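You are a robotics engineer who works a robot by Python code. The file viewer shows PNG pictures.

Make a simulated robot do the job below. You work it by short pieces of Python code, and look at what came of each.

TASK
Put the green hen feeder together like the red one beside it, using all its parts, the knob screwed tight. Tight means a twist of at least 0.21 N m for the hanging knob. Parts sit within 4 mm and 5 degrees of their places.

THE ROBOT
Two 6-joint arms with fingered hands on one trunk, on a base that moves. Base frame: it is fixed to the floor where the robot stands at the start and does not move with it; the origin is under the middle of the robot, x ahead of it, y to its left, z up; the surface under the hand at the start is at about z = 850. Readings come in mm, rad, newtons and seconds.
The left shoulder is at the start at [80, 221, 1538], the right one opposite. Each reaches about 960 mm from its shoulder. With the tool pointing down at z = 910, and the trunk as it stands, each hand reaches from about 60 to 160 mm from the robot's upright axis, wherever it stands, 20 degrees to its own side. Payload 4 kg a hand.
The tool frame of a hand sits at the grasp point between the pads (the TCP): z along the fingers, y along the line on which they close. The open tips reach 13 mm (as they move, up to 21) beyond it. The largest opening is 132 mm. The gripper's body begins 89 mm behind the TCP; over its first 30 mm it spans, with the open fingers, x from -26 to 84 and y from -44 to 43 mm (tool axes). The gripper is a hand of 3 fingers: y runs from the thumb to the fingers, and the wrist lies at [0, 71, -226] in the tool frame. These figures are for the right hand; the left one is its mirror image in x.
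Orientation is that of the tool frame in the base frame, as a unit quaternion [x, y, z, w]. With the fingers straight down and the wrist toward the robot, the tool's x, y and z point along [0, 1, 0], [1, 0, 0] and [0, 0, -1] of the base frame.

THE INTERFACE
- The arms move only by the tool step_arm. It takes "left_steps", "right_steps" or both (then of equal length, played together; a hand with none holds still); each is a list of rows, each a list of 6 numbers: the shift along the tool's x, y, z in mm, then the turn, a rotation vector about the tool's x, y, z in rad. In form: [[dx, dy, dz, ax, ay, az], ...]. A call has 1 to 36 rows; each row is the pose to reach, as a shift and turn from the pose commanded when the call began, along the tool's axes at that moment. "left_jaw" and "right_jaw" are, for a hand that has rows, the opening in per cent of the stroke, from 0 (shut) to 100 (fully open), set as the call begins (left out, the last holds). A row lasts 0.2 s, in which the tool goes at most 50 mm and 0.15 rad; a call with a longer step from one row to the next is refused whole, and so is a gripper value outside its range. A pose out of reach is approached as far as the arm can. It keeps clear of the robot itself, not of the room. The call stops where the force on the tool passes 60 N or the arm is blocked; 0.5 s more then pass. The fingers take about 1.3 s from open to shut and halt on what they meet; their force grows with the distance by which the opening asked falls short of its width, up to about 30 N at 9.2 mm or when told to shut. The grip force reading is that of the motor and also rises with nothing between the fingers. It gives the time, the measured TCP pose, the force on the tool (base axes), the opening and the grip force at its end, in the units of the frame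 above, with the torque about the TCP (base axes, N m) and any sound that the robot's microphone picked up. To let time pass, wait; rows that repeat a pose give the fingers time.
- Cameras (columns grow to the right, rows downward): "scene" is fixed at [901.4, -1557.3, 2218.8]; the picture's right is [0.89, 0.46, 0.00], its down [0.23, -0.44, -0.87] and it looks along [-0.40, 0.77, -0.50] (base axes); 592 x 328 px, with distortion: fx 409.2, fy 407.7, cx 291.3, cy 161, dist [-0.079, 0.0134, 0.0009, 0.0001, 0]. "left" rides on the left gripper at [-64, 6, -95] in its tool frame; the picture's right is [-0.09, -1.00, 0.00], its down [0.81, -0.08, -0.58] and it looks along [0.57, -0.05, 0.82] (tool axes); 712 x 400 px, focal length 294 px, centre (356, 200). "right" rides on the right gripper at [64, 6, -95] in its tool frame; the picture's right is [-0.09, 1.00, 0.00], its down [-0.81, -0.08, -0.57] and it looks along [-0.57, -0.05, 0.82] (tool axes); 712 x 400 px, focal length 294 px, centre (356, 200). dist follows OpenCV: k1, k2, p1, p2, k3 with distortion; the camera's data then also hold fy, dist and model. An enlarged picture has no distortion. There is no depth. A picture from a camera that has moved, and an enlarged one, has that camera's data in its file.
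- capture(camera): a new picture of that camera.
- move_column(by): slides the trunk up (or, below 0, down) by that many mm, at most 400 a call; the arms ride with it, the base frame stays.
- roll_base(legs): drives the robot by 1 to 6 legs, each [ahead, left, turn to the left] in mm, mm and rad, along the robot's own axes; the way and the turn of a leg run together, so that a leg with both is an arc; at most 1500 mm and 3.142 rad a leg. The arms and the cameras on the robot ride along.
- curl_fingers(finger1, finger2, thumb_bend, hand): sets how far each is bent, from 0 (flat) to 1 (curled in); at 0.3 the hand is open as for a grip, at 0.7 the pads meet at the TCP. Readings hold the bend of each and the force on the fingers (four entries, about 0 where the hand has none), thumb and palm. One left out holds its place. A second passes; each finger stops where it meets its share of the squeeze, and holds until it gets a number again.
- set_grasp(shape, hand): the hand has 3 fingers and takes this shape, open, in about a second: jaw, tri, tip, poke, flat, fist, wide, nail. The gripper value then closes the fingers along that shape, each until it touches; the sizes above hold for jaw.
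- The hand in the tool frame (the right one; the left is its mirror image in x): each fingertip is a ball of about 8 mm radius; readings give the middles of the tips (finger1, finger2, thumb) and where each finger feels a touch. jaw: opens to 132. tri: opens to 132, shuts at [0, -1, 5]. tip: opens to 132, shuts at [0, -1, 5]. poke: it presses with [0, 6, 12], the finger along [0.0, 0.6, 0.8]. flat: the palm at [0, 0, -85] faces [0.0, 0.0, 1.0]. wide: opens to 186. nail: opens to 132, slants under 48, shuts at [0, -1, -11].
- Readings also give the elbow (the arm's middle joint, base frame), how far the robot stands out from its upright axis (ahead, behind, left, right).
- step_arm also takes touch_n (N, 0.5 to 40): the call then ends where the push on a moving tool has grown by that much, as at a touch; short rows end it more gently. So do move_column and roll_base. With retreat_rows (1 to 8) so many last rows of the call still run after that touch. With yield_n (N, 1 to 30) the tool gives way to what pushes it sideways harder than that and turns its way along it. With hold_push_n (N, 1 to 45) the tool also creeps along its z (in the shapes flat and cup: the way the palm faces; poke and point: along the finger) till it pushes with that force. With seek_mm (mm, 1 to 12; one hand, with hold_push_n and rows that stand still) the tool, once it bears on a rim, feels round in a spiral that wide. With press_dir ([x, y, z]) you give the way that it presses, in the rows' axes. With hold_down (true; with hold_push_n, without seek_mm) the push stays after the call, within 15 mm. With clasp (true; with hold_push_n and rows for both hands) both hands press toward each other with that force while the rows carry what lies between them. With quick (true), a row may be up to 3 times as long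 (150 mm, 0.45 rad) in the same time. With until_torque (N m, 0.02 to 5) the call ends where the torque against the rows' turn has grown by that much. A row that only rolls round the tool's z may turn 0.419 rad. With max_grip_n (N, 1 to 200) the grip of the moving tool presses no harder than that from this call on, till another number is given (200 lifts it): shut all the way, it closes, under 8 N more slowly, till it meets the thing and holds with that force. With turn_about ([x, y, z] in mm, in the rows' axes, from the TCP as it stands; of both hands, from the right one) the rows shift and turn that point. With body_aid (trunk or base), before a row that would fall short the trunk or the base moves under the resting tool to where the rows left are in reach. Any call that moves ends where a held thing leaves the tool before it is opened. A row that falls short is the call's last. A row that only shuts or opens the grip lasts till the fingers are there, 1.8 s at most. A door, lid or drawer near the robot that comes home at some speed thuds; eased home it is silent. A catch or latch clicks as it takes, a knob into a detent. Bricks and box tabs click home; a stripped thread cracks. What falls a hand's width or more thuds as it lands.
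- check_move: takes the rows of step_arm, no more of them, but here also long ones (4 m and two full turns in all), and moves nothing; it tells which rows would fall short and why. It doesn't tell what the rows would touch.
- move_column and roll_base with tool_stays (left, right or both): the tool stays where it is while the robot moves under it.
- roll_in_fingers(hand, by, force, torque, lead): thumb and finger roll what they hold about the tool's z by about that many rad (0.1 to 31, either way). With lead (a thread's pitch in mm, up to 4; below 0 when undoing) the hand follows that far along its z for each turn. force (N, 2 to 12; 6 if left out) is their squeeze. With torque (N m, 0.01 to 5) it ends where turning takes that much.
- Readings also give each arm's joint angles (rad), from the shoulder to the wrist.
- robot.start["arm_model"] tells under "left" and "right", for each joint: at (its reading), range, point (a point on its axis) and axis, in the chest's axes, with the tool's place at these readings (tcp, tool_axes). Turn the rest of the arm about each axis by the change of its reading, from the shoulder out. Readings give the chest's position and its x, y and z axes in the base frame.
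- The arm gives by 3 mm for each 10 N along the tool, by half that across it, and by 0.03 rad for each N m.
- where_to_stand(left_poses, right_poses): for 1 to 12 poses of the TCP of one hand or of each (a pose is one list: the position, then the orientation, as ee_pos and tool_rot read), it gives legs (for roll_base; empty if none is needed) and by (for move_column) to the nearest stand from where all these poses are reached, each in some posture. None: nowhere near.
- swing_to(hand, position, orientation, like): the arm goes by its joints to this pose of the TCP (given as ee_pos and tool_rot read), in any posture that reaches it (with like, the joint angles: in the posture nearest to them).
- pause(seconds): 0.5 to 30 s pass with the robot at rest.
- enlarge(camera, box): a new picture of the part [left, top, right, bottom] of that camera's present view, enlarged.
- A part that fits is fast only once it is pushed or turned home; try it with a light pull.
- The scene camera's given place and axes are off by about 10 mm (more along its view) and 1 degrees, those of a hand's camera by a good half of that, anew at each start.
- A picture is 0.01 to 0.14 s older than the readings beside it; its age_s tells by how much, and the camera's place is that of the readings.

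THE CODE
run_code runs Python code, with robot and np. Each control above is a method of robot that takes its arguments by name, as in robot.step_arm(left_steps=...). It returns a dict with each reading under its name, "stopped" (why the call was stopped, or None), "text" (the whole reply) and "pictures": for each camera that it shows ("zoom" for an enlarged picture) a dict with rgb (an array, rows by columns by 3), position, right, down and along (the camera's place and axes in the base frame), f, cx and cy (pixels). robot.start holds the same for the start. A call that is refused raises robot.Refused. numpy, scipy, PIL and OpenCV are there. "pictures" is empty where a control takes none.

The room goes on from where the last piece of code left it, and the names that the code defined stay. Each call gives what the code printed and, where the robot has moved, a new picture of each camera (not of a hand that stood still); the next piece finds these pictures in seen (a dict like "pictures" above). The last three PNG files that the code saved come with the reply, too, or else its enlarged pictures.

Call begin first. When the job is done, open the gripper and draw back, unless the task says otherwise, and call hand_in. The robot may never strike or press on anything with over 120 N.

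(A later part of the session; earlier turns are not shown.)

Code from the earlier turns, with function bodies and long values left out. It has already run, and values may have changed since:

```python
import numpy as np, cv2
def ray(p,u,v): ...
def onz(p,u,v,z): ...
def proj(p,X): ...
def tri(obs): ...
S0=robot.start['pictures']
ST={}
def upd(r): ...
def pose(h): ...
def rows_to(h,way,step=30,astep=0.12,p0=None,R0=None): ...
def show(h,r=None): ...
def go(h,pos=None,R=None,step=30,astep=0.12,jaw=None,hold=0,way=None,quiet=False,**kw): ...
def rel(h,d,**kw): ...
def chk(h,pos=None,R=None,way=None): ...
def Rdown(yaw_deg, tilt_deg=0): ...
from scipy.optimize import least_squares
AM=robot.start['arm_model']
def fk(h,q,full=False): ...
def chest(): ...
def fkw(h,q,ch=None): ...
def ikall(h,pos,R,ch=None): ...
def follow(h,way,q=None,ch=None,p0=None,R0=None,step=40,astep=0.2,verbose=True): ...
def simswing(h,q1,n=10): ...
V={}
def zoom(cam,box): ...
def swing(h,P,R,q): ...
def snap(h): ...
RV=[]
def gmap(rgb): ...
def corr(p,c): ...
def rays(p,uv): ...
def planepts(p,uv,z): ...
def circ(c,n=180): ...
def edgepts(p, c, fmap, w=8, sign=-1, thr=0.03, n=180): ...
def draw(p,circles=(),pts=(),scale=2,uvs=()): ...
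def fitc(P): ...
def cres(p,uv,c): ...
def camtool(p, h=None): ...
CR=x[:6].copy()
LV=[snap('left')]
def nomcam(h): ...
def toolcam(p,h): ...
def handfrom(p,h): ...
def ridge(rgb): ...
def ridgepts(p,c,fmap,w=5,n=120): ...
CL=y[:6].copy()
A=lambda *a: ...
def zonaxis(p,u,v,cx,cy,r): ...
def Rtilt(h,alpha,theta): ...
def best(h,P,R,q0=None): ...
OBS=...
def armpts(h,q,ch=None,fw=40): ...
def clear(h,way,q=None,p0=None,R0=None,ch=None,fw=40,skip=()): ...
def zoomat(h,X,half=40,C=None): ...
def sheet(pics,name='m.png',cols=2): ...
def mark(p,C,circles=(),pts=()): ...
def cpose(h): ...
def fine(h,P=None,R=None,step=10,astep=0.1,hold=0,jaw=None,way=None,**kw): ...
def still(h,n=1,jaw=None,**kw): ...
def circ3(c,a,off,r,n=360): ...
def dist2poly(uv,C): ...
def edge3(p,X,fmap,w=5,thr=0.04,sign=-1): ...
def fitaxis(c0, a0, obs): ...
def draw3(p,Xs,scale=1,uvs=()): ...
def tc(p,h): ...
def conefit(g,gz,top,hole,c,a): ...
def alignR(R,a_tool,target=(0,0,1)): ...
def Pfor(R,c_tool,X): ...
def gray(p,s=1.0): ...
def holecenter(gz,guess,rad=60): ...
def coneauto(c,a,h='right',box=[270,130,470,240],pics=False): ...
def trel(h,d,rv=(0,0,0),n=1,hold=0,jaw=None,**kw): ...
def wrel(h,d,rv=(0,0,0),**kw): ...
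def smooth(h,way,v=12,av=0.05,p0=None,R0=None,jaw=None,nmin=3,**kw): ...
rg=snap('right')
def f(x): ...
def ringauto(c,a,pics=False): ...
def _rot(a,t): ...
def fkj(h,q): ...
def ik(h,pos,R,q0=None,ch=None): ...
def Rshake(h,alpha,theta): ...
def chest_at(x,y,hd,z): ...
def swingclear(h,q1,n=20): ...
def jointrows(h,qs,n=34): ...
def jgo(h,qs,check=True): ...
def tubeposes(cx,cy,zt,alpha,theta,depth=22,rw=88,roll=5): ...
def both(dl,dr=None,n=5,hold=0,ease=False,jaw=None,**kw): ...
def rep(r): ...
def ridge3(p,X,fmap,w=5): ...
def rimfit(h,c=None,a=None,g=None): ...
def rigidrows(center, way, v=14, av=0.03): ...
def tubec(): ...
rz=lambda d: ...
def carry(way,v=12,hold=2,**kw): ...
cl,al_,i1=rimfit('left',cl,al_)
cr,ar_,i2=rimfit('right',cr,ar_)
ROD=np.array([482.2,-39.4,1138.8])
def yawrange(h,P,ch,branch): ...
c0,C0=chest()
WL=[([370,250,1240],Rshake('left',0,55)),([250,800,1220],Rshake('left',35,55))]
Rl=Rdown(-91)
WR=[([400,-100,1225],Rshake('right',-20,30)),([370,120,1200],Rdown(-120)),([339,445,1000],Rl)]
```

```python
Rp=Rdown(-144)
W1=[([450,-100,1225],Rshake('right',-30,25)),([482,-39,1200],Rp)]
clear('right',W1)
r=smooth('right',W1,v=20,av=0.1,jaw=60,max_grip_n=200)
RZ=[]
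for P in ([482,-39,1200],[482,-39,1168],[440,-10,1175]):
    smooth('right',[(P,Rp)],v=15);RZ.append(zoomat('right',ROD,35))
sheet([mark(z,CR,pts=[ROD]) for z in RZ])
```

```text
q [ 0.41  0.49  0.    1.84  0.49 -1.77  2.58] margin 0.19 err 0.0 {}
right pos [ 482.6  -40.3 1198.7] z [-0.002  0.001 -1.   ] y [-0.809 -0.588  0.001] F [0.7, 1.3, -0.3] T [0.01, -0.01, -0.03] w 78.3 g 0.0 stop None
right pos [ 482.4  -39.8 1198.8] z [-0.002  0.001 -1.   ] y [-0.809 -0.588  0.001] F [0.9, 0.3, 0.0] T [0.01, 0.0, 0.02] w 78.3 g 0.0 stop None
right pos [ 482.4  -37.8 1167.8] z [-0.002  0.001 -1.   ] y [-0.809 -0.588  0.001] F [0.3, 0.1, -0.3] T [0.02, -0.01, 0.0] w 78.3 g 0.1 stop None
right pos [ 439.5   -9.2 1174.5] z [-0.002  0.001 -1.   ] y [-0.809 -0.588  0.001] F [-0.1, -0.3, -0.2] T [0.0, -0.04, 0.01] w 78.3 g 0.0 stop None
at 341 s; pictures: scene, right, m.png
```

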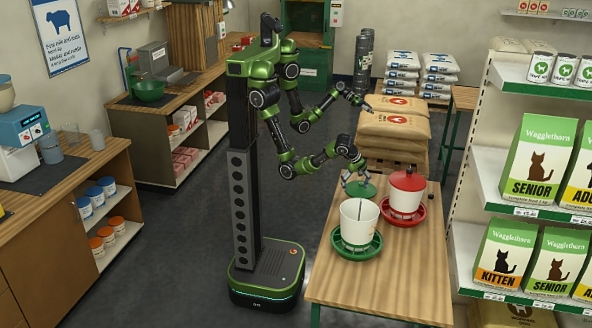

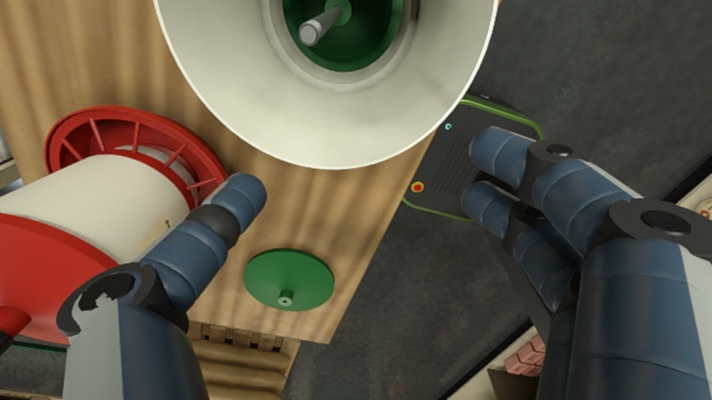

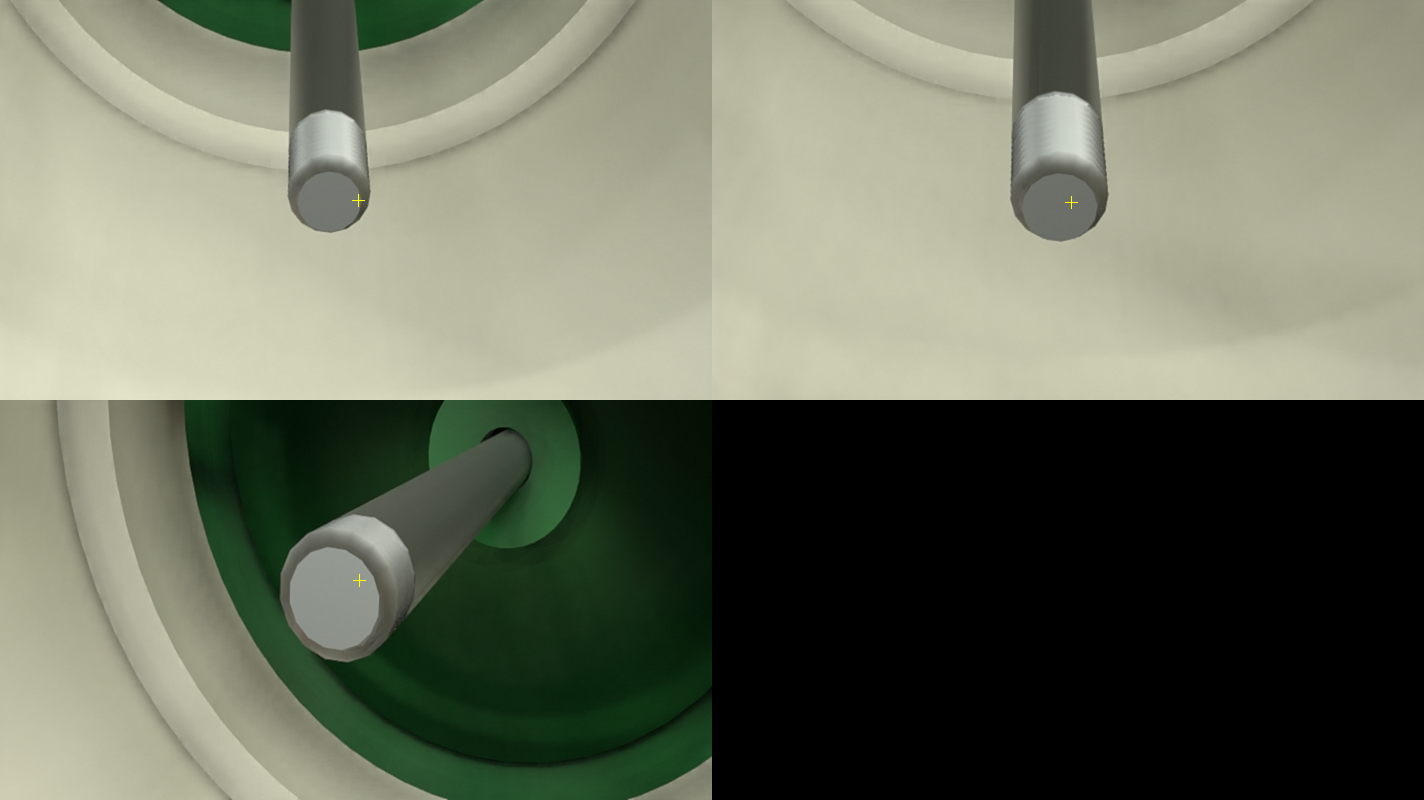

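```python
ob=[(RZ[0],329,202),(RZ[1],348,207),(RZ[2],334,198)]
print([onz(corr(p,CR),u,v,1138.8).round(1) for p,u,v in ob],tri([(corr(p,CR),u,v) for p,u,v in ob]))
RODp=np.mean([onz(corr(p,CR),u,v,1138.8) for p,u,v in ob],0)
WR=[([370,200,1150],Rdown(-115)),([339,445,960],Rl)]
clear('right',WR)
r=smooth('right',WR,v=22,av=0.1,jaw=45)
lz=zoomat('right',[339,445.3,902.3],45)
sheet([mark(lz,CR,circles=[[339,445.3,902.3,14]],pts=[[339,445.3,902.3]])],cols=1)
```

```text
[array([ 484.5,  -37.8, 1138.8]), array([ 482.8,  -38.6, 1138.8]), array([ 483.2,  -37.6, 1138.8])] (array([ 483.299,  -37.534, 1137.239]), [0.9239936353156267, 1.006465627873374, 0.14716473806156172])
q [-0.52  0.45  0.    1.17  0.53 -1.14  2.25] margin 0.23 err 0.0 {'lidboss': 79}
right pos [339.6 443.7 958.7] z [ 0.006 -0.006 -1.   ] y [-0.012 -1.     0.006] F [0.6, -0.5, 0.5] T [0.04, 0.01, -0.01] w 59.1 g 0.2 stop None
at 348 s; pictures: scene, right, m.png
```

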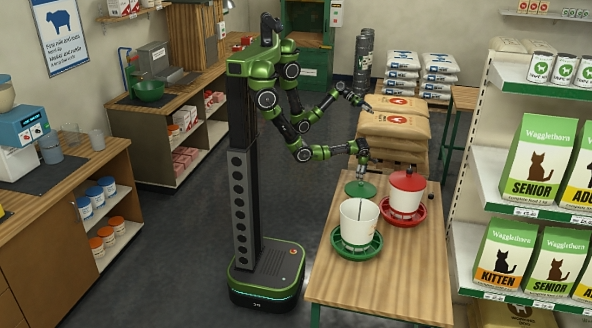

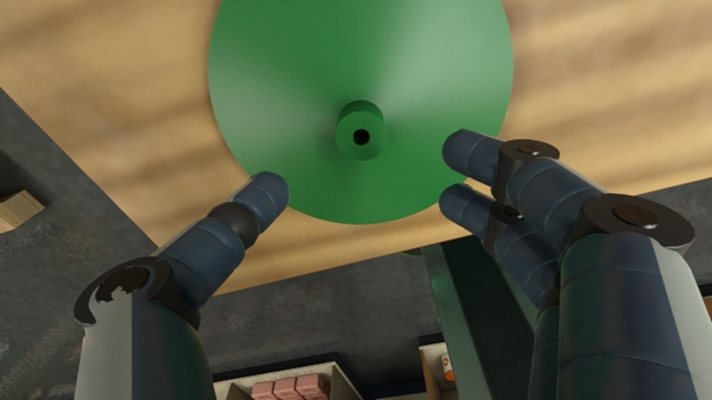

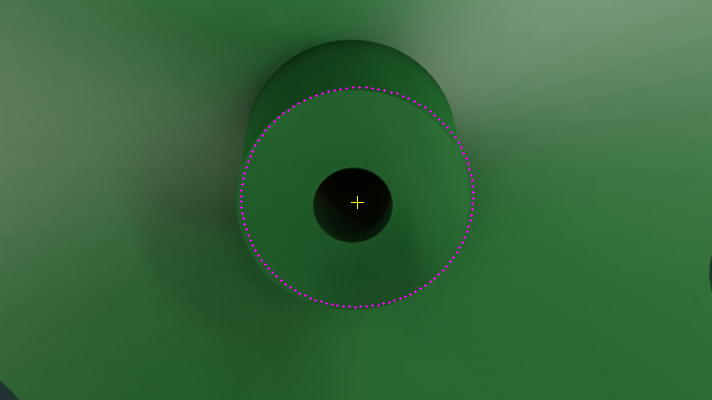

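```python
X=onz(corr(lz,CR),353,205,902.3);print(X)
cdes=np.array([0,1.3,-5.3]);upv=np.array([0,0,-1.])
fine('right',Pfor(Rl,cdes,X),Rl,step=6,touch_n=3)
def lidauto(c,a,h='right',box=[270,130,470,240],pics=False):
    g=snap(h);gz=zoom(h,box);T1,T2=tc(g,h),tc(gz,h);G1=gmap(g['rgb']);G2=gray(gz)
    for w in(14,6,3):
        e=edge3(T1,circ3(c,a,-41.5,97,240),G1,w=w*.6+1,thr=0.08)
        e2=edge3(T2,circ3(c,a,0,4.8,40),G2,w=w+1,thr=0.04,sign=1)
        e3=edge3(T2,circ3(c,a,0,14,60),G2,w=w*.6+1,thr=0.012,sign=0)
        c,a,m=fitaxis(c,a,[(T1,e,-41.5,97,1),(T2,e3,0,14,0.2),(T2,e2,0,4.8,0.6)])
    ph,Rh=handfrom(g,h)
    print('t',ST['t'],'c',c.round(2),'a',a.round(3),'world',(ph+Rh.apply(c)).round(1),Rh.apply(a).round(3),round(m,2),ST[h+'_gripper_width'],ST[h+'_finger forces'],np.array(ST[h+'_fingertips'])[:,1])
    if pics: sheet([draw3(T1,[circ3(c,a,-41.5,97)],uvs=[e]),draw3(T2,[circ3(c,a,0,14),circ3(c,a,0,4.8)],uvs=[e2,e3])])
    return c,a
c,a=lidauto(cdes,upv,pics=True)
```

```text
[338.781 445.842 902.3  ]
right cam-pos [339.  448.9 897.3] roterr [ 0.13 -0.02 -0.18] F [-0.7, 0.3, 0.5] T [0.0, 0.0, -0.01] w 59.1 g 0.1 stop None
t 350.6 c [-2.7   2.32 -2.63] a [-0.017  0.004 -1.   ] world [336.2 446.7 899.9] [-0.018 -0.006  1.   ] 0.25 59.1 [0.0, 0.0, 0.0, 0.1, 0.1, 0.1] [ 37.7  38.6 -39. ]
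at 351 s; pictures: scene, right, m.png
```

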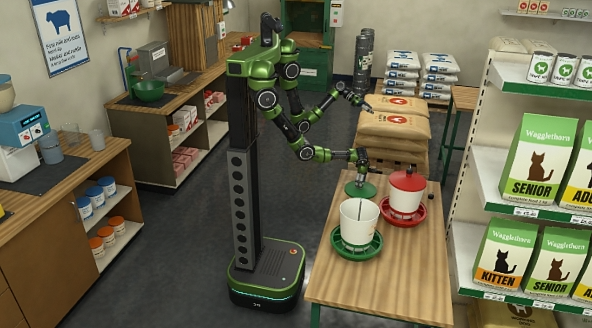

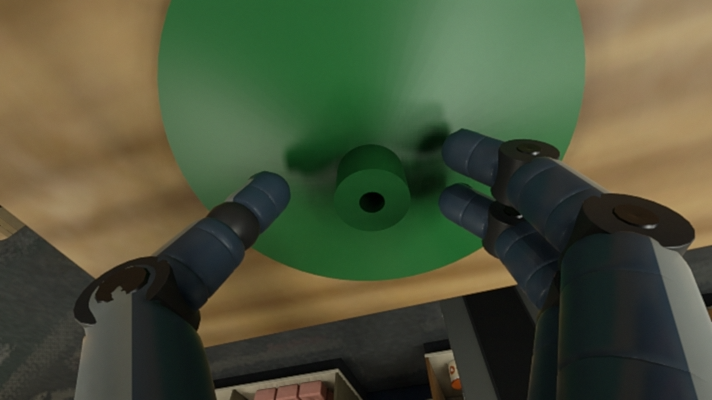

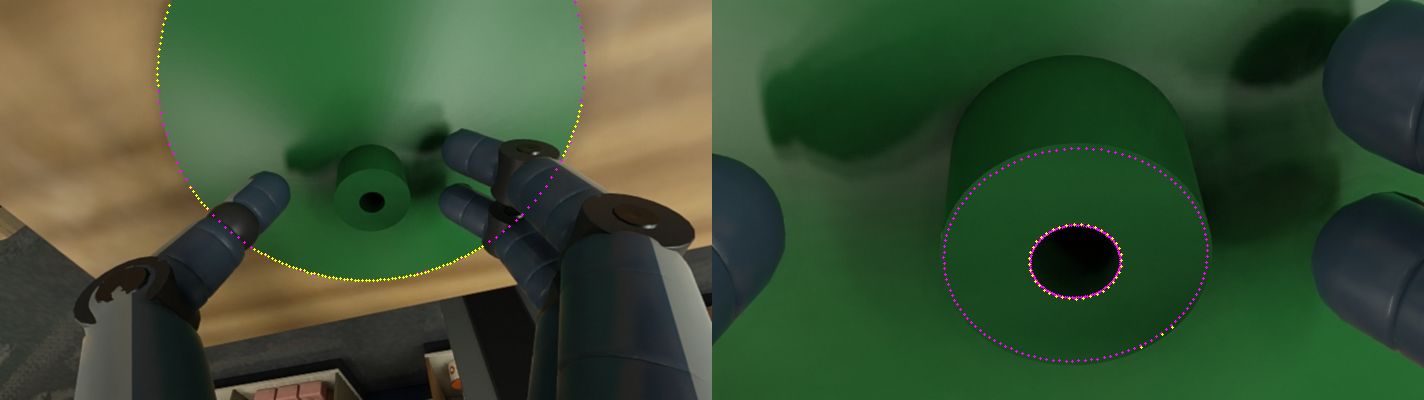

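```python
g=snap('right');gz=zoom('right',[270,130,470,240]);T1,T2=tc(g,'right'),tc(gz,'right');up=handfrom(g,'right')[1].inv().apply([0,0,1])
e=edge3(T1,circ3(c,a,-41.5,97,240),gmap(g['rgb']),w=3,thr=0.08);e2=edge3(T2,circ3(c,a,0,4.8,40),gray(gz),w=4,thr=0.04,sign=1)
e3=A([229,255],[363,143],[500,250],[365,365])
s=least_squares(lambda x:np.r_[dist2poly(e,proj(T1,circ3(x[:3],up,-x[3],x[4]))),dist2poly(e2,proj(T2,circ3(x[:3],up,0,4.8))),dist2poly(e3,proj(T2,circ3(x[:3],up,0,14.1)))],np.r_[c,41.5,97],loss='soft_l1');print(s.x,np.abs(s.fun).mean())
LOFF,LR=s.x[3:];c=s.x[:3];a=up
def lidauto(c,a,h='right',box=[270,130,470,240],pics=False):
    g=snap(h);gz=zoom(h,box);T1,T2=tc(g,h),tc(gz,h);G1=gmap(g['rgb']);G2=gray(gz)
    for w in(14,6,3):
        e=edge3(T1,circ3(c,a,-LOFF,LR,240),G1,w=w*.6+1,thr=0.08)
        e2=edge3(T2,circ3(c,a,0,4.8,40),G2,w=w+1,thr=0.04,sign=1)
        c,a,m=fitaxis(c,a,[(T1,e,-LOFF,LR,1),(T2,e2,0,4.8,0.6)])
    ph,Rh=handfrom(g,h)
    print('t',ST['t'],'c',c.round(2),'a',a.round(3),'world',(ph+Rh.apply(c)).round(1),Rh.apply(a).round(3),round(m,2),ST[h+'_gripper_width'],ST[h+'_finger forces'],np.array(ST[h+'_fingertips'])[:,1])
    if pics: sheet([draw3(T1,[circ3(c,a,-LOFF,LR)],uvs=[e]),draw3(T2,[circ3(c,a,0,14),circ3(c,a,0,4.8)],uvs=[e2])])
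    return c,a
d=c-cdes;print(d)
trel('right',d,jaw=23,hold=2)
c,a=lidauto(cdes,a)
still('right',4,jaw=13)
c,a=lidauto(c,a)
wrel('right',[0,0,8],n=3,hold=3);print(ST['right_mean force'])
for i in range(2):
    c,a=lidauto(c,a);upd(robot.pause(seconds=2))
c,a=lidauto(c,a,pics=True)
```

```text
[-1.408  2.299 -4.459 45.897 98.678] 0.4102278113752241
[-1.408  0.999  0.841]
t 351.8 c [ 0.61  1.96 -5.92] a [ 0.002  0.002 -1.   ] world [337.3 445.7 903.2] [ 0.003 -0.003  1.   ] 0.14 28.9 [0.1, 0.0, 0.0, 0.0, 0.0, 0.0] [ 19.7  21.4 -20.1]
right F [-0.8, -0.3, 0.3] T [-0.09, -0.02, -0.05] w 21.5 g 13.5 ff [8.0, 5.3, 0.0, 0.0, 11.8, 0.0] tips [[11.8, 18.2, 5.3], [-11.8, 17.6, 4.3], [-0.1, -16.6, 3.1]] None
t 353.2 c [ 0.37  2.06 -6.05] a [ 0.003  0.006 -1.   ] world [337.3 445.2 902.3] [ 0.001 -0.003  1.   ] 0.14 21.5 [8.0, 5.3, 0.0, 0.0, 11.8, 0.0] [ 18.2  17.6 -16.6]
[0.3, 0.23, -0.89]
t 354.5 c [ 0.32  2.5  -6.19] a [ 0.001  0.027 -1.   ] world [337.  442.3 911.2] [-0.001 -0.027  1.   ] 0.14 21.3 [6.7, 5.1, 0.0, 0.0, 11.2, 0.1] [ 18.2  17.6 -16.6]
t 356.5 c [ 0.32  2.5  -6.18] a [ 0.     0.027 -1.   ] world [337.1 442.3 911.3] [-0.001 -0.027  1.   ] 0.14 21.3 [6.8, 4.9, 0.0, 0.1, 11.1, 0.0] [ 18.2  17.6 -16.6]
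t 358.5 c [ 0.31  2.5  -6.17] a [ 0.     0.027 -1.   ] world [337.1 442.3 911.3] [-0.001 -0.027  1.   ] 0.14 21.3 [6.7, 5.0, 0.1, 0.0, 11.1, 0.0] [ 18.2  17.6 -16.6]
at 359 s; pictures: scene, right, m.png
```

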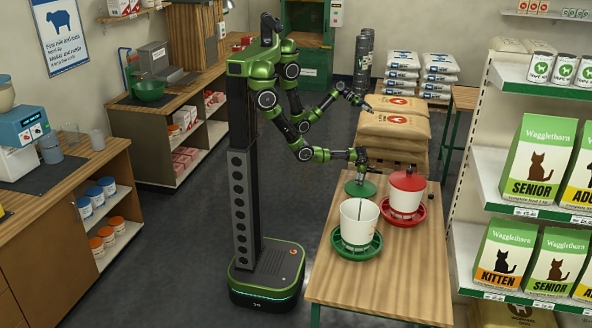

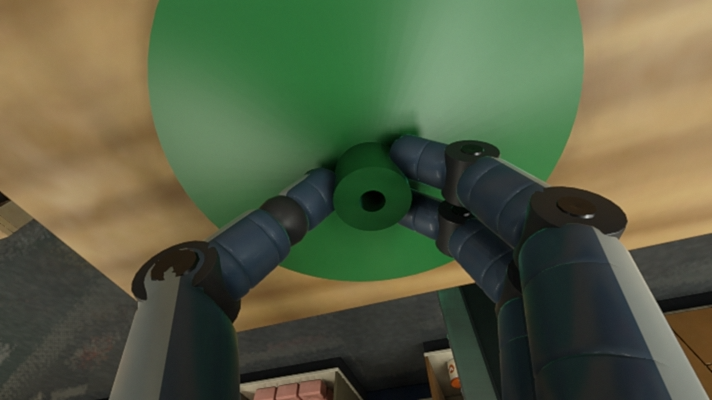

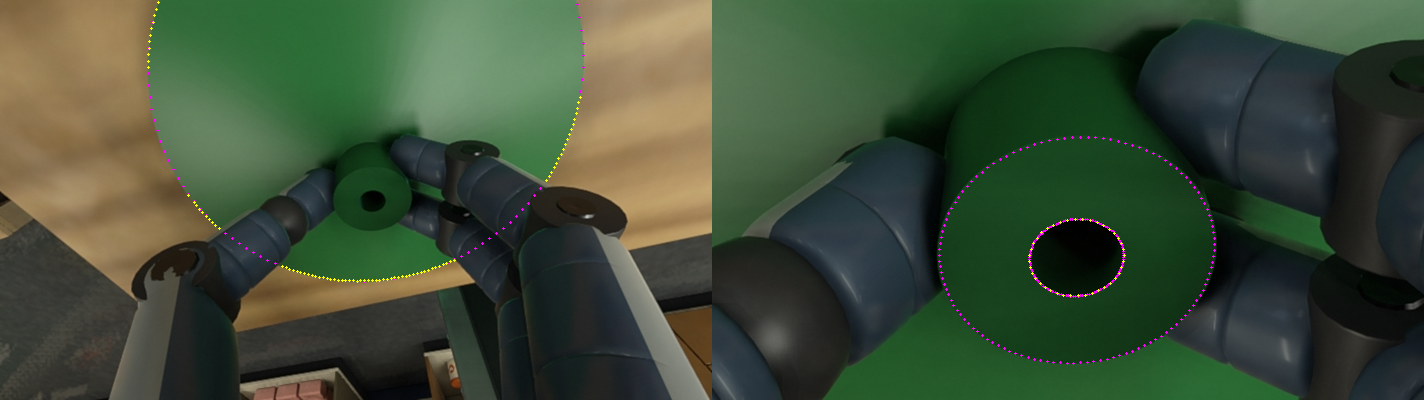

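```python
R=pose('right')[1].inv()
seq=[[0,-20,5],[0,-40,10],[0,-40,30],[0,-40,10],[20,-40,10],[0,-40,10],[0,-20,5],[0,-40,5],[0,-20,5],[0,0,0]]
r=upd(robot.step_arm(right_steps=[[float(x) for x in np.r_[R.apply(d),0,0,0]] for d in seq]));print(r['stopped'])
c1_,a1_=lidauto(c,a)
W=[([345,380,1050],Rdown(-98)),([370,200,1205],Rdown(-120)),([483,-38,1205],Rp)]
clear('right',W);chk('right',way=W)
if np.linalg.norm(c1_-c)<1 and not r['stopped']:
    r=smooth('right',W[:1],v=10);c,a=lidauto(c1_,a1_)
    if not r['stopped']:
        r=smooth('right',W[1:2],v=10);c,a=lidauto(c,a)
```

```text
None
t 361.1 c [ 0.49  2.41 -6.  ] a [ 0.011  0.022 -1.   ] world [336.8 444.2 909.9] [ 0.009 -0.021  1.   ] 0.13 20.8 [6.3, 5.0, 0.0, 0.0, 10.3, 0.0] [ 18.2  17.6 -16.6]
q [ 0.41  0.5   0.    1.84  0.49 -1.78  2.59] margin 0.15 err 0.0 {'lid': 60, 'lidboss': 46}
every row is in reach
right fingertips at the last pose, as now bent (base frame): [[476.0, -59.0, 1199.0], [462.0, -39.0, 1200.0], [497.0, -29.0, 1201.0]]
right pos [ 344.8  379.6 1049.5] z [ 0.     0.002 -1.   ] y [-0.138 -0.99  -0.002] F [-0.7, 0.0, -1.4] T [0.01, 0.02, 0.0] w 20.8 g 12.0 stop None
t 365.1 c [ 0.68  2.4  -6.26] a [ 0.017  0.022 -1.   ] world [ 344.3  379.2 1055.7] [ 0.013 -0.026  1.   ] 0.16 20.8 [6.0, 5.0, 0.0, 0.1, 10.1, 0.0] [ 18.2  17.6 -16.6]
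right pos [ 370.4  199.4 1205.4] z [ 0.001  0.002 -1.   ] y [-0.499 -0.867 -0.002] F [-0.6, 0.1, -0.6] T [0.01, 0.0, -0.05] w 20.7 g 12.0 stop None
t 370.8 c [ 0.91  2.4  -6.62] a [ 0.015  0.02  -1.   ] world [ 369.4  198.4 1212.3] [ 0.001 -0.026  1.   ] 0.18 20.7 [5.9, 5.2, 0.0, 0.1, 10.0, 0.0] [ 18.2  17.6 -16.6]
at 371 s; pictures: scene, right, 433_zoom.png, 437_zoom.png, 440_zoom.png
```

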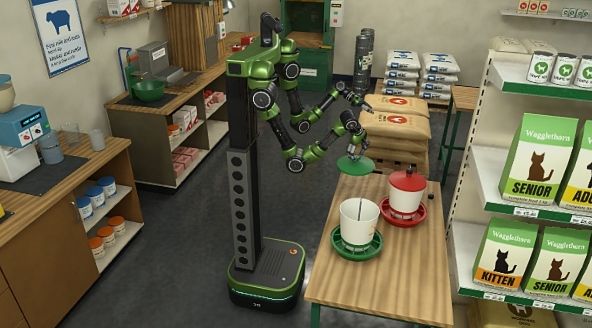

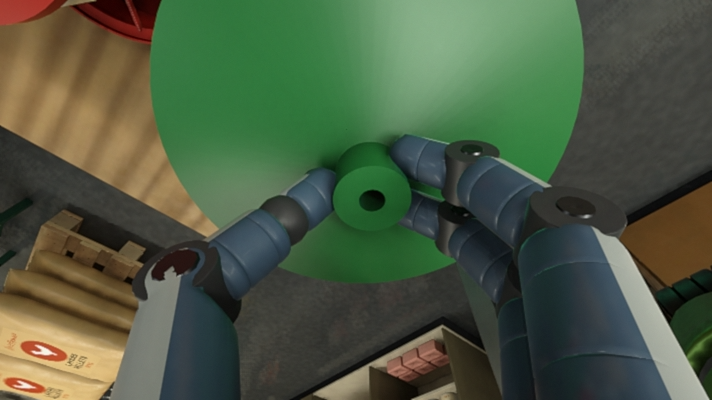

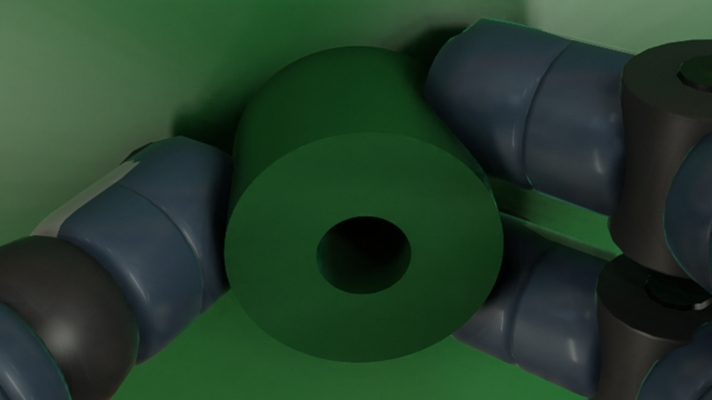

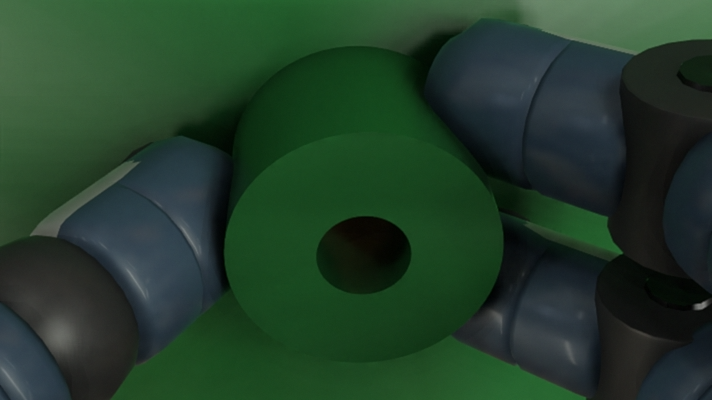

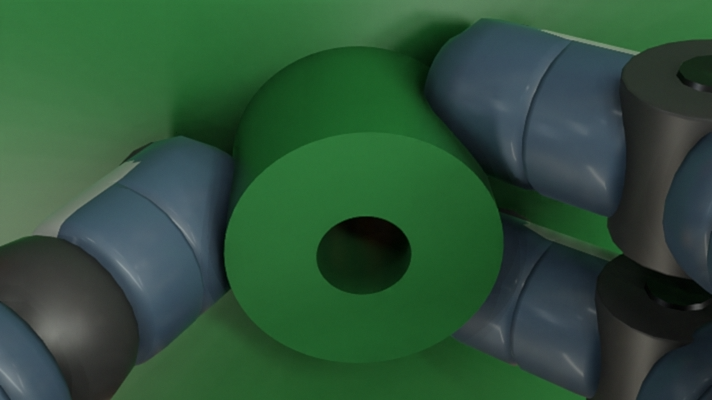

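```python
Rp2=alignR(Rp,a);tgt=np.array([483.1,-38.4,1205.])
r=smooth('right',[(Pfor(Rp2,c,tgt),Rp2)],v=10);c,a=lidauto(c,a)
ph,Rh=pose('right');print('by tcp',ph+Rh.apply(c))
sz=zoom('scene',[325,168,400,225])
```

```text
right pos [ 483.6  -37.1 1198.9] z [-0.011 -0.026 -1.   ] y [-0.809 -0.587  0.024] F [0.1, -0.9, -1.1] T [0.01, 0.01, -0.01] w 20.7 g 12.1 stop None
t 377.4 c [ 0.85  2.4  -6.53] a [ 0.018  0.02  -1.   ] world [ 481.5  -37.5 1205. ] [ 0.004 -0.002  1.   ] 0.23 20.7 [5.8, 5.1, 0.0, 0.1, 10.0, 0.1] [ 18.2  17.6 -16.6]
by tcp [ 482.231  -39.025 1205.5  ]
at 377 s; pictures: scene, right, 444_zoom.png, 445_zoom.png
```

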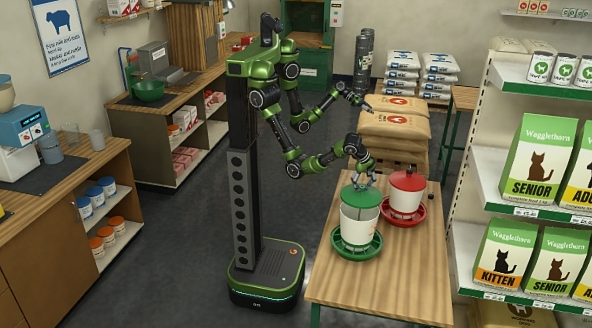

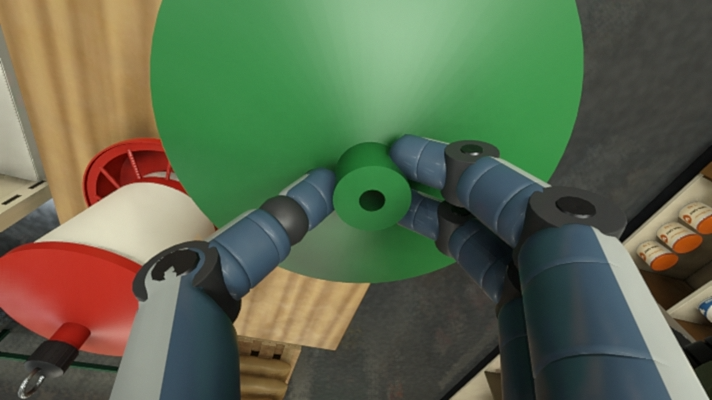

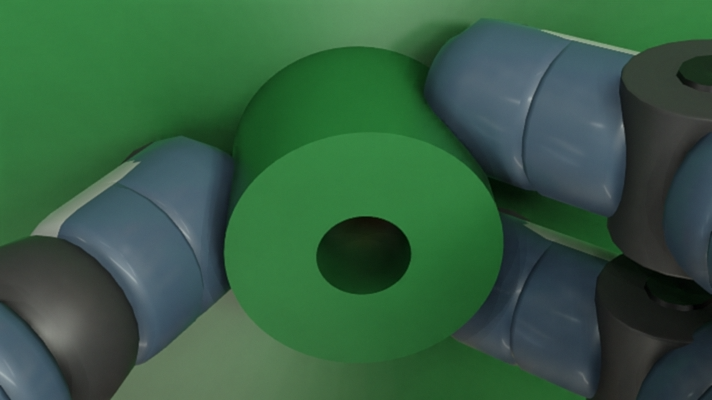

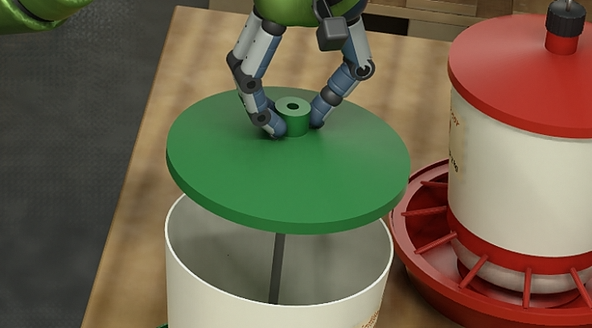

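```python
wrel('right',[1.1,0.1,0],hold=1)
r=wrel('right',[0,0,-88],n=34,touch_n=2.0);show('right',r)
still('right',3);print(ST['right_mean force'])
c,a=lidauto(c,a)
sz=zoom('scene',[325,175,400,232])
```

```text
STOP stopped in row 26 (right hand): the force on the tool changed by as much as was asked; the commanded pose now lies on the row's line, as far along as the tool got None
right pos [ 484.2  -35.8 1136.6] z [-0.011 -0.026 -1.   ] y [-0.809 -0.587  0.024] F [0.5, -2.2, -1.9] T [-0.03, -0.01, -0.02] w 20.6 g 10.1 stop stopped in row 26 (right hand): the force on the tool changed by as much as was asked; the commanded pose now lies on the row's line, as far along as the tool got
right F [-0.2, -1.6, -2.2] T [-0.01, -0.01, -0.03] w 20.6 g 11.2 ff [6.0, 4.6, 0.0, 0.0, 8.0, 0.0] tips [[12.4, 17.6, 5.1], [-12.5, 17.1, 3.7], [0.3, -16.6, 4.2]] None
[0.11, -1.38, -1.47]
t 384.4 c [ 0.98  2.23 -6.31] a [ 0.02   0.012 -1.   ] world [ 484.   -36.6 1142.7] [0.011 0.004 1.   ] 0.21 20.6 [6.0, 4.6, 0.0, 0.0, 8.0, 0.0] [ 17.6  17.1 -16.6]
at 384 s; pictures: scene, right, 451_zoom.png, 452_zoom.png
```

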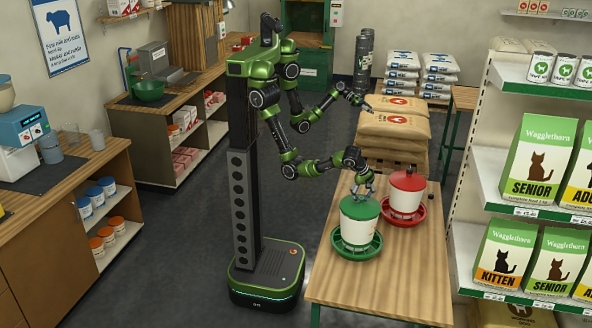

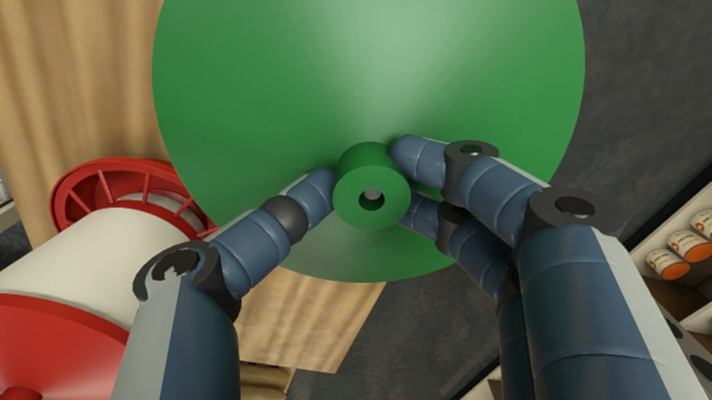

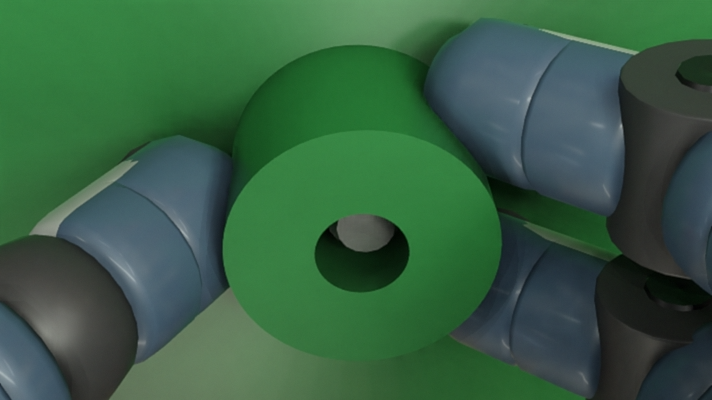

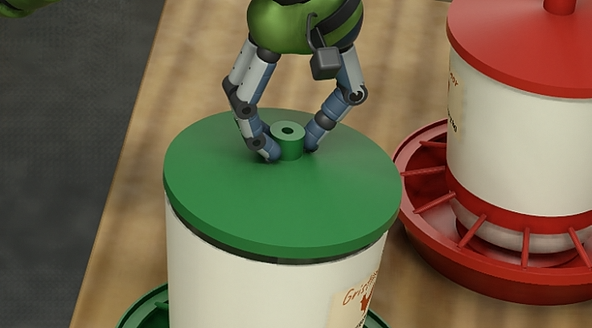

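```python
wrel('right',[-0.2,-1.8,0],hold=3);print(ST['right_mean force'])
r=wrel('right',[0,0,-26],n=20,touch_n=3.0);show('right',r)
still('right',3);print(ST['right_mean force'])
ph,Rh=cpose('right');print('boss top',ph+Rh.apply(c))
gz=zoom('right',[270,130,470,260])
sz=zoom('scene',[325,160,440,265])
```

```text
[0.21, 0.09, -0.77]
STOP stopped in row 18 (right hand): the force on the tool changed by as much as was asked; the commanded pose now lies on the row's line, as far along as the tool got None
right pos [ 483.3  -37.9 1118.6] z [-0.011 -0.026 -1.   ] y [-0.809 -0.587  0.024] F [-0.9, -0.1, -0.7] T [-0.01, -0.01, 0.02] w 20.6 g 11.1 stop stopped in row 18 (right hand): the force on the tool changed by as much as was asked; the commanded pose now lies on the row's line, as far along as the tool got
right F [0.1, -0.3, -0.2] T [-0.03, 0.0, 0.0] w 21.0 g 12.8 ff [6.4, 6.0, 0.0, 0.0, 10.2, 0.0] tips [[11.8, 18.1, 4.8], [-12.5, 17.1, 3.7], [0.5, -17.2, 3.0]] None
[-0.2, 0.02, -0.18]
boss top [ 483.122  -38.35  1124.477]
at 390 s; pictures: scene, right, 458_zoom.png, 459_zoom.png
```

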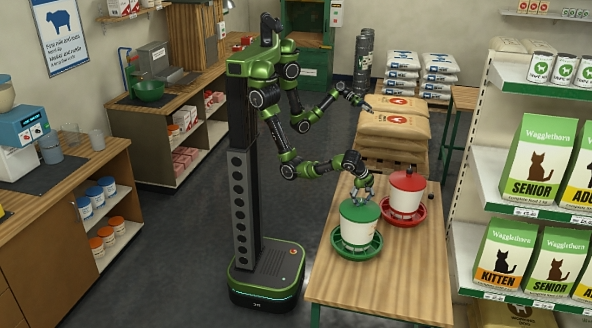

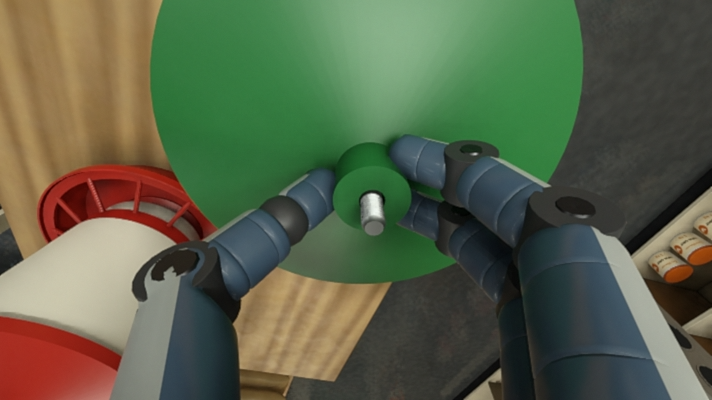

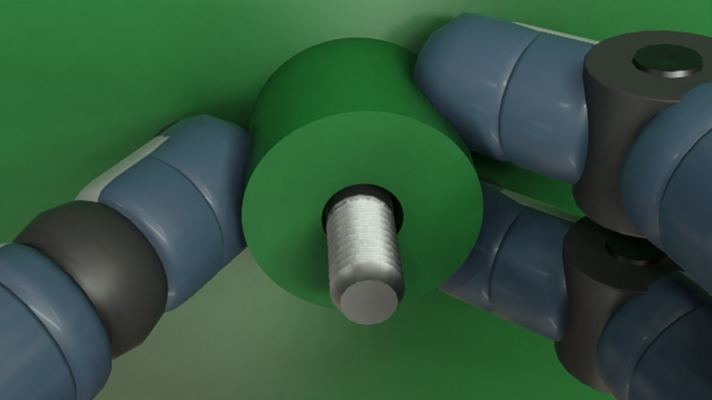

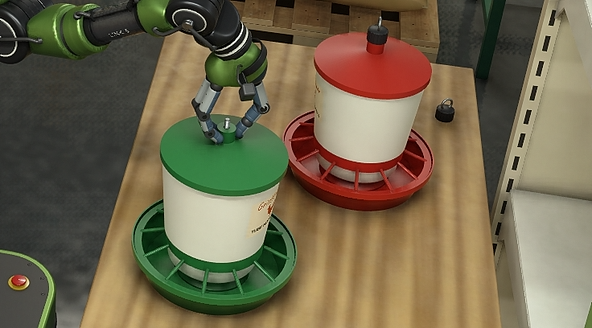

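```python
still('right',3,jaw=45)
gz=zoom('right',[270,130,470,260])
r=smooth('right',[(pose('right')[0]+[0,0,85],None)],v=12)
OBS.pop('lid');OBS.pop('lidboss');OBS['hopper']=(482.8,-38.6,100,1105)
rk=zoomat('right',[625,315,1145],45)
kz=zoomat('left',[730,553,870],18)
sz=zoom('scene',[395,160,445,205])
sheet([gz,rk,kz,sz])
```

```text
right F [-0.2, 0.4, 0.2] T [0.0, -0.02, 0.0] w 58.7 g 0.0 ff [0.1, 0.1, 0.0, 0.0, 0.0, 0.1] tips [[12.1, 37.6, 4.7], [-12.0, 36.8, 5.1], [0.2, -37.6, 3.9]] None
right pos [ 483.2  -39.4 1204.6] z [-0.011 -0.026 -1.   ] y [-0.809 -0.587  0.024] F [0.1, -0.2, 0.6] T [-0.02, 0.0, -0.01] w 58.7 g 0.0 stop None
at 394 s; pictures: scene, right, m.png
```

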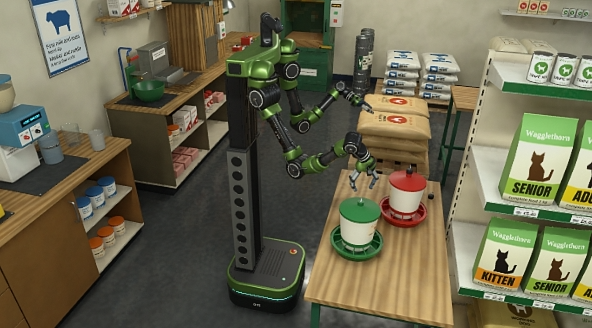

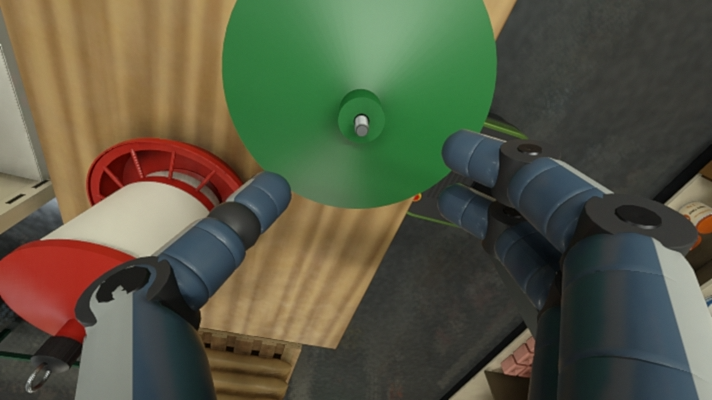

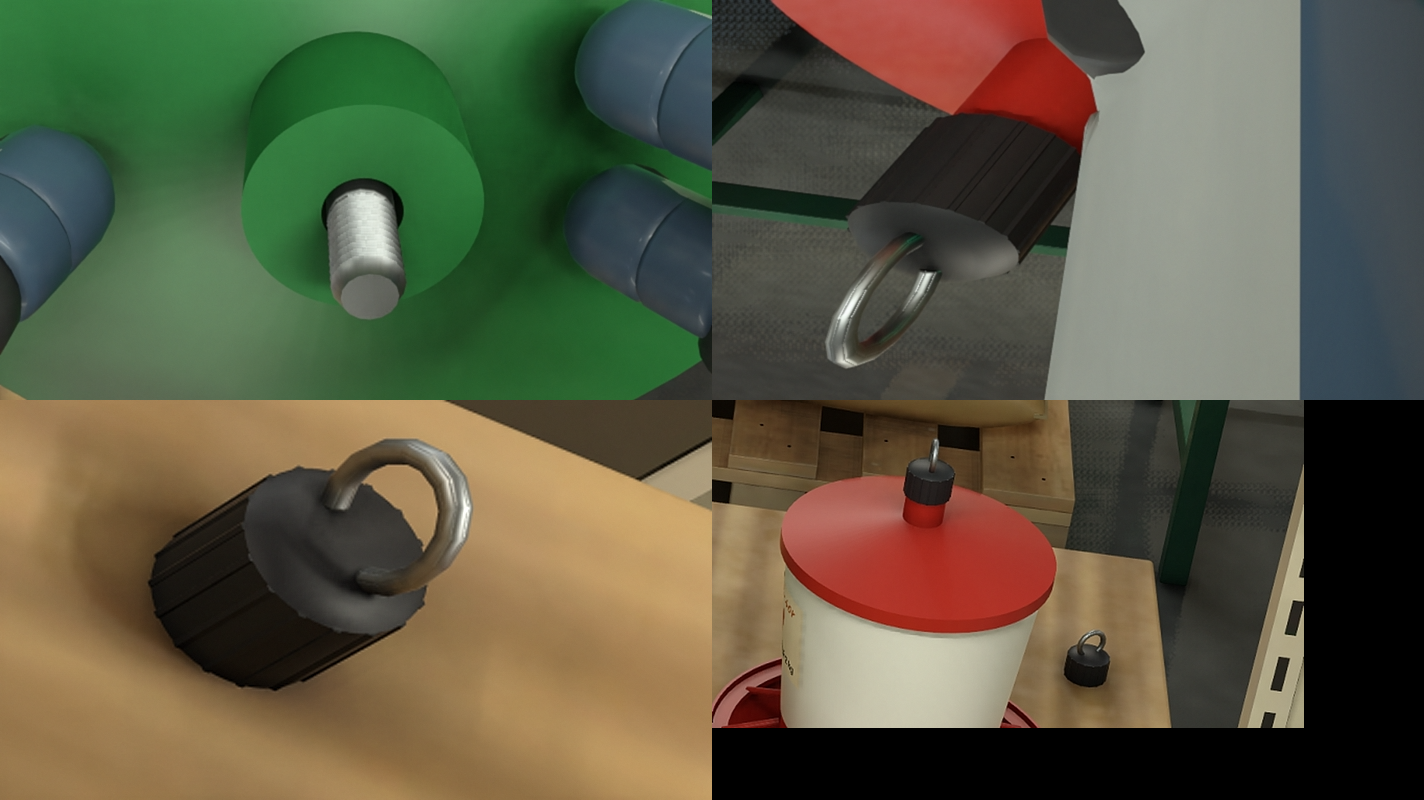

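```python
K=corr(kz,CL)
for zt in(872,874,876):
    print(zt,np.round(fitc(planepts(K,A([244,112],[300,67],[427,190],[350,235],[280,195]),zt)),1))
print('bottom',np.round(fitc(planepts(K,A([150,185],[175,255],[230,285],[290,287]),850)),1))
def vline(obs):
    M=[];b=[]
    for p,u,v in obs:
        o,d=ray(p,u,v);n_=np.array([-d[1],d[0]]);n_/=np.linalg.norm(n_);M.append(n_);b.append(n_@o[:2])
    x_=np.linalg.lstsq(np.array(M),np.array(b),rcond=None)[0];return x_.round(),(np.array(M)@x_-b).round(1)
nvec=np.array([0.972,0.235]);tvec=np.array([-0.235,0.972])
X_,e=vline([(corr(LV[0],CL),344,260),(corr(LV[1],CL),333,300),(corr(S0['left'],CL),150,110),(corr(RV[0],CR),314,340),(corr(rg,CR),470,300),(corr(V['a']['right'],CR),445,360)])
print(X_,e,'n,t',X_@nvec,X_@tvec)
print('table far edge',[onz(corr(LV[0],CL),*uv,850)[:2]@nvec for uv in((466,125),(350,190))])
g=snap('left');sheet([g,LV[0],rg,S0['left']])
```

```text
872 [735.2 561.2  16.2]
874 [732.9 562.2  16.2]
876 [730.5 563.2  16.1]
bottom [735.  560.7  15.3]
[870. 475.] [ 1.1 -1.3  0.9 -2.9  3.3 -1. ] n,t 957.265 257.25
table far edge [np.float64(906.8199281645091), np.float64(907.3975294903314)]
at 394 s; pictures: m.png
```

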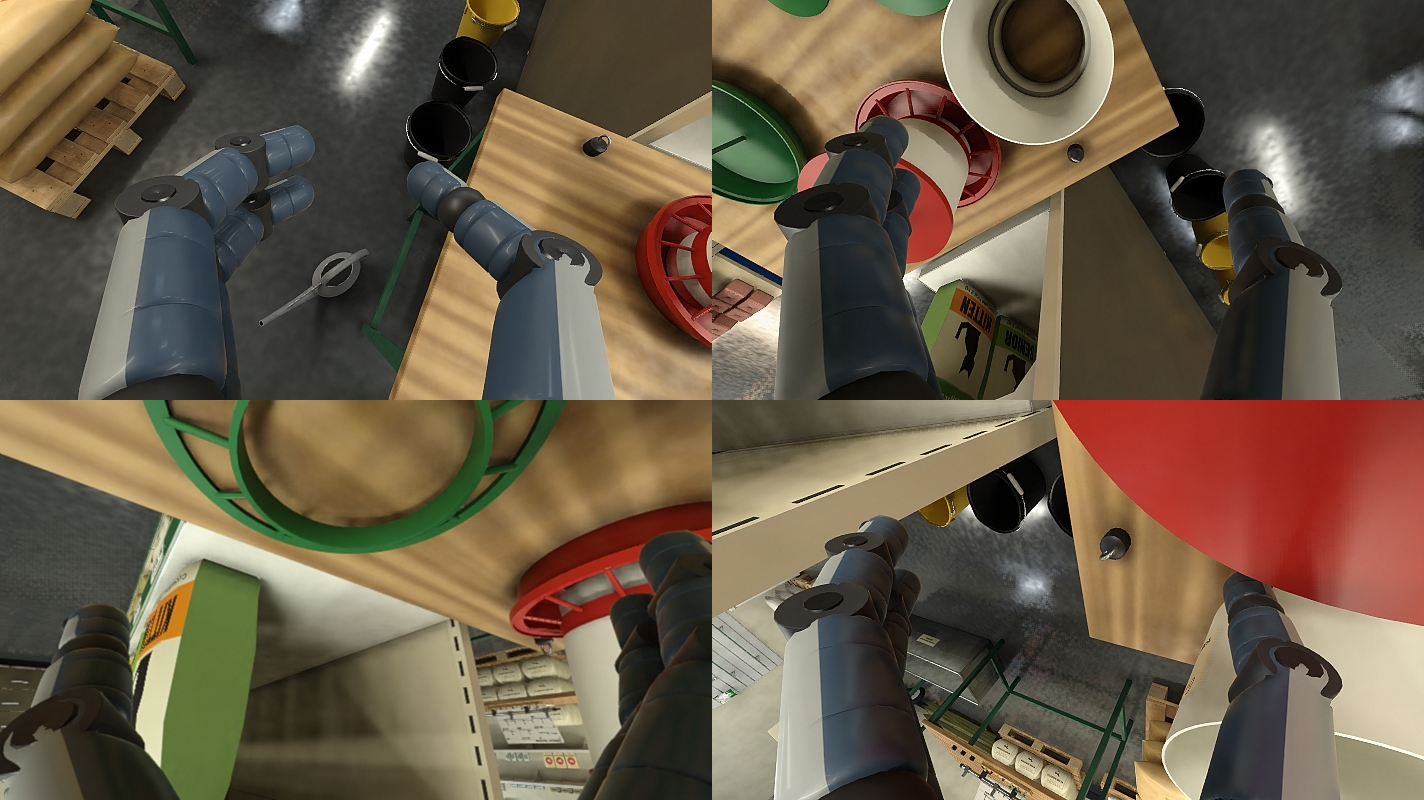

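```python
OBS['knob']=(735,561,17,900);OBS['post']=(870,475,30,2500)
def nt(n,t):return n*nvec+t*tvec
sc=seen['scene'];print('column front foot',[ (z,(onz(sc,262,268,z)[:2]@nvec).round()) for z in (280,320,360)],'base n',np.array(ST['robot x, y, heading'][:2])@nvec)
for n_ in(20,50,80):
    for zc in(1250,1320,1390):
        b=nt(n_,150);ch=chest_at(b[0],b[1],13.6,zc)
        print(n_,zc,yawrange('left',np.array([735,561,865.]),ch,-1),ik('left',[735,561,865],Rdown(13.6+150),[0,.6,0,1,.4,-1,2.3],ch)[0].round(2),ik('left',[735,561,1000],Rdown(13.6+150),[0,.6,0,1,.4,-1,2.3],ch)[2])
for n_,t_ in((-40,-150),(-40,-250),(-100,-200),(-160,-200),(-100,-100)):
    b=nt(n_,t_)
    for zc in(1530,1580):
        ch=chest_at(b[0],b[1],13.6,zc);print(n_,t_,zc,yawrange('left',np.array([483,-38,1142.]),ch,-1),yawrange('left',np.array([483,-38,1180.]),ch,-1))
```

```text
column front foot [(280, np.float64(-150.0)), (320, np.float64(-137.0)), (360, np.float64(-123.0))] base n -129.18410000000003
20 1250 (14, 746, (130, 170)) [ 0.06  1.03  0.    0.64  0.41 -1.1   2.48] 0.4020375134905816
20 1320 (14, 746, None) [ 0.06  1.17  0.    0.24  0.52 -0.79  2.29] 0.45183618289127514
20 1390 (14, 746, None) [ 0.06  1.06  0.    0.5   0.33 -0.75  2.49] 0.5257821738236115
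50 1250 (14, 716, (105, 170)) [ 0.06  0.89  0.    0.93  0.39 -1.23  2.54] 0.3609225077468201
50 1320 (14, 716, (125, 170)) [ 0.06  0.87  0.    0.75  0.42 -1.05  2.46] 0.40759992131841116
50 1390 (14, 716, None) [ 0.06  1.03  0.    0.24  0.56 -0.73  2.23] 0.46764017189180684
80 1250 (14, 686, (80, 165)) [ 0.06  0.78  0.    1.13  0.38 -1.32  2.57] 0.3293800643592748
80 1320 (14, 686, (100, 170)) [ 0.06  0.74  0.    0.99  0.4  -1.16  2.5 ] 0.3761398522872237
80 1390 (14, 686, (120, 170)) [ 0.06  0.76  0.    0.76  0.45 -0.96  2.4 ] 0.4324878207135572
-40 -150 1530 (-14, 474, (110, 165)) (-14, 474, (120, 165))
-40 -150 1580 (-14, 474, (100, 165)) (-14, 474, (110, 165))
-40 -250 1530 (-2, 437, (115, 165)) (-2, 437, (125, 165))
-40 -250 1580 (-2, 437, (105, 165)) (-2, 437, (115, 165))
-100 -200 1530 (-6, 509, (105, 165)) (-6, 509, (115, 165))
-100 -200 1580 (-6, 509, (95, 165)) (-6, 509, (105, 165))
-160 -200 1530 (-4, 566, (100, 165)) (-4, 566, (105, 165))
-160 -200 1580 (-4, 566, (90, 165)) (-4, 566, (95, 165))
-100 -100 1530 (-16, 551, (100, 165)) (-16, 551, (110, 165))
-100 -100 1580 (-16, 551, (90, 165)) (-16, 551, (100, 165))
at 394 s; pictures: none, as the robot has not moved
```

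```python
q=np.array(ST['right_joint angles']);q1=q.copy();q1[0]=1.35;swingclear('right',q1)
r=jgo('right',[q1])
Rk=Rdown(163.6)
WL=[([300,700,1215],Rshake('left',45,25)),([320,640,1195],Rk)]
clear('left',WL);chk('left',way=WL)
r=smooth('left',WL,v=20,av=0.08)
print(ST['left_joint angles'],ST['left_elbow'],ST['right_elbow'],ST['robot x, y, heading'])
```

```text
{'rod': 71, 'hopper': 84}
[[ 479.  -41. 1206.]
 [ 462. -140. 1206.]
 [ 426. -234. 1205.]
 [ 373. -320. 1205.]
 [ 305. -394. 1205.]
 [ 224. -454. 1205.]]
right pos [ 229.6 -453.  1201. ] z [-0.025 -0.006 -1.   ] y [-0.95   0.31   0.022] F [-0.3, 0.3, 0.3] T [0.0, 0.01, -0.02] w 58.7 g 0.0 stop None
[1.349, 0.492, 0.0, 1.854, 0.469, -1.799, 2.581]
q [ 0.27  0.45  0.    1.88  0.49 -1.78  2.58] margin 0.2 err 0.0 {}
every row is in reach
left fingertips at the last pose, as now bent (base frame): [[297.0, 661.0, 1190.0], [290.0, 638.0, 1190.0], [348.0, 634.0, 1191.0]]
left pos [ 319.8  641.2 1195.5] z [ 0.     0.003 -1.   ] y [-0.958  0.287  0.   ] F [-0.4, 0.4, -0.2] T [0.03, 0.0, 0.01] w 39.5 g 0.0 stop None
[0.278, 0.445, 0.0, 1.904, 0.494, -1.796, 2.581] [12.5, 525.8, 1206.1] [45.7, -187.5, 1216.7] [-180.8, 198.1, 0.24]
at 404 s; pictures: scene, right, left
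```

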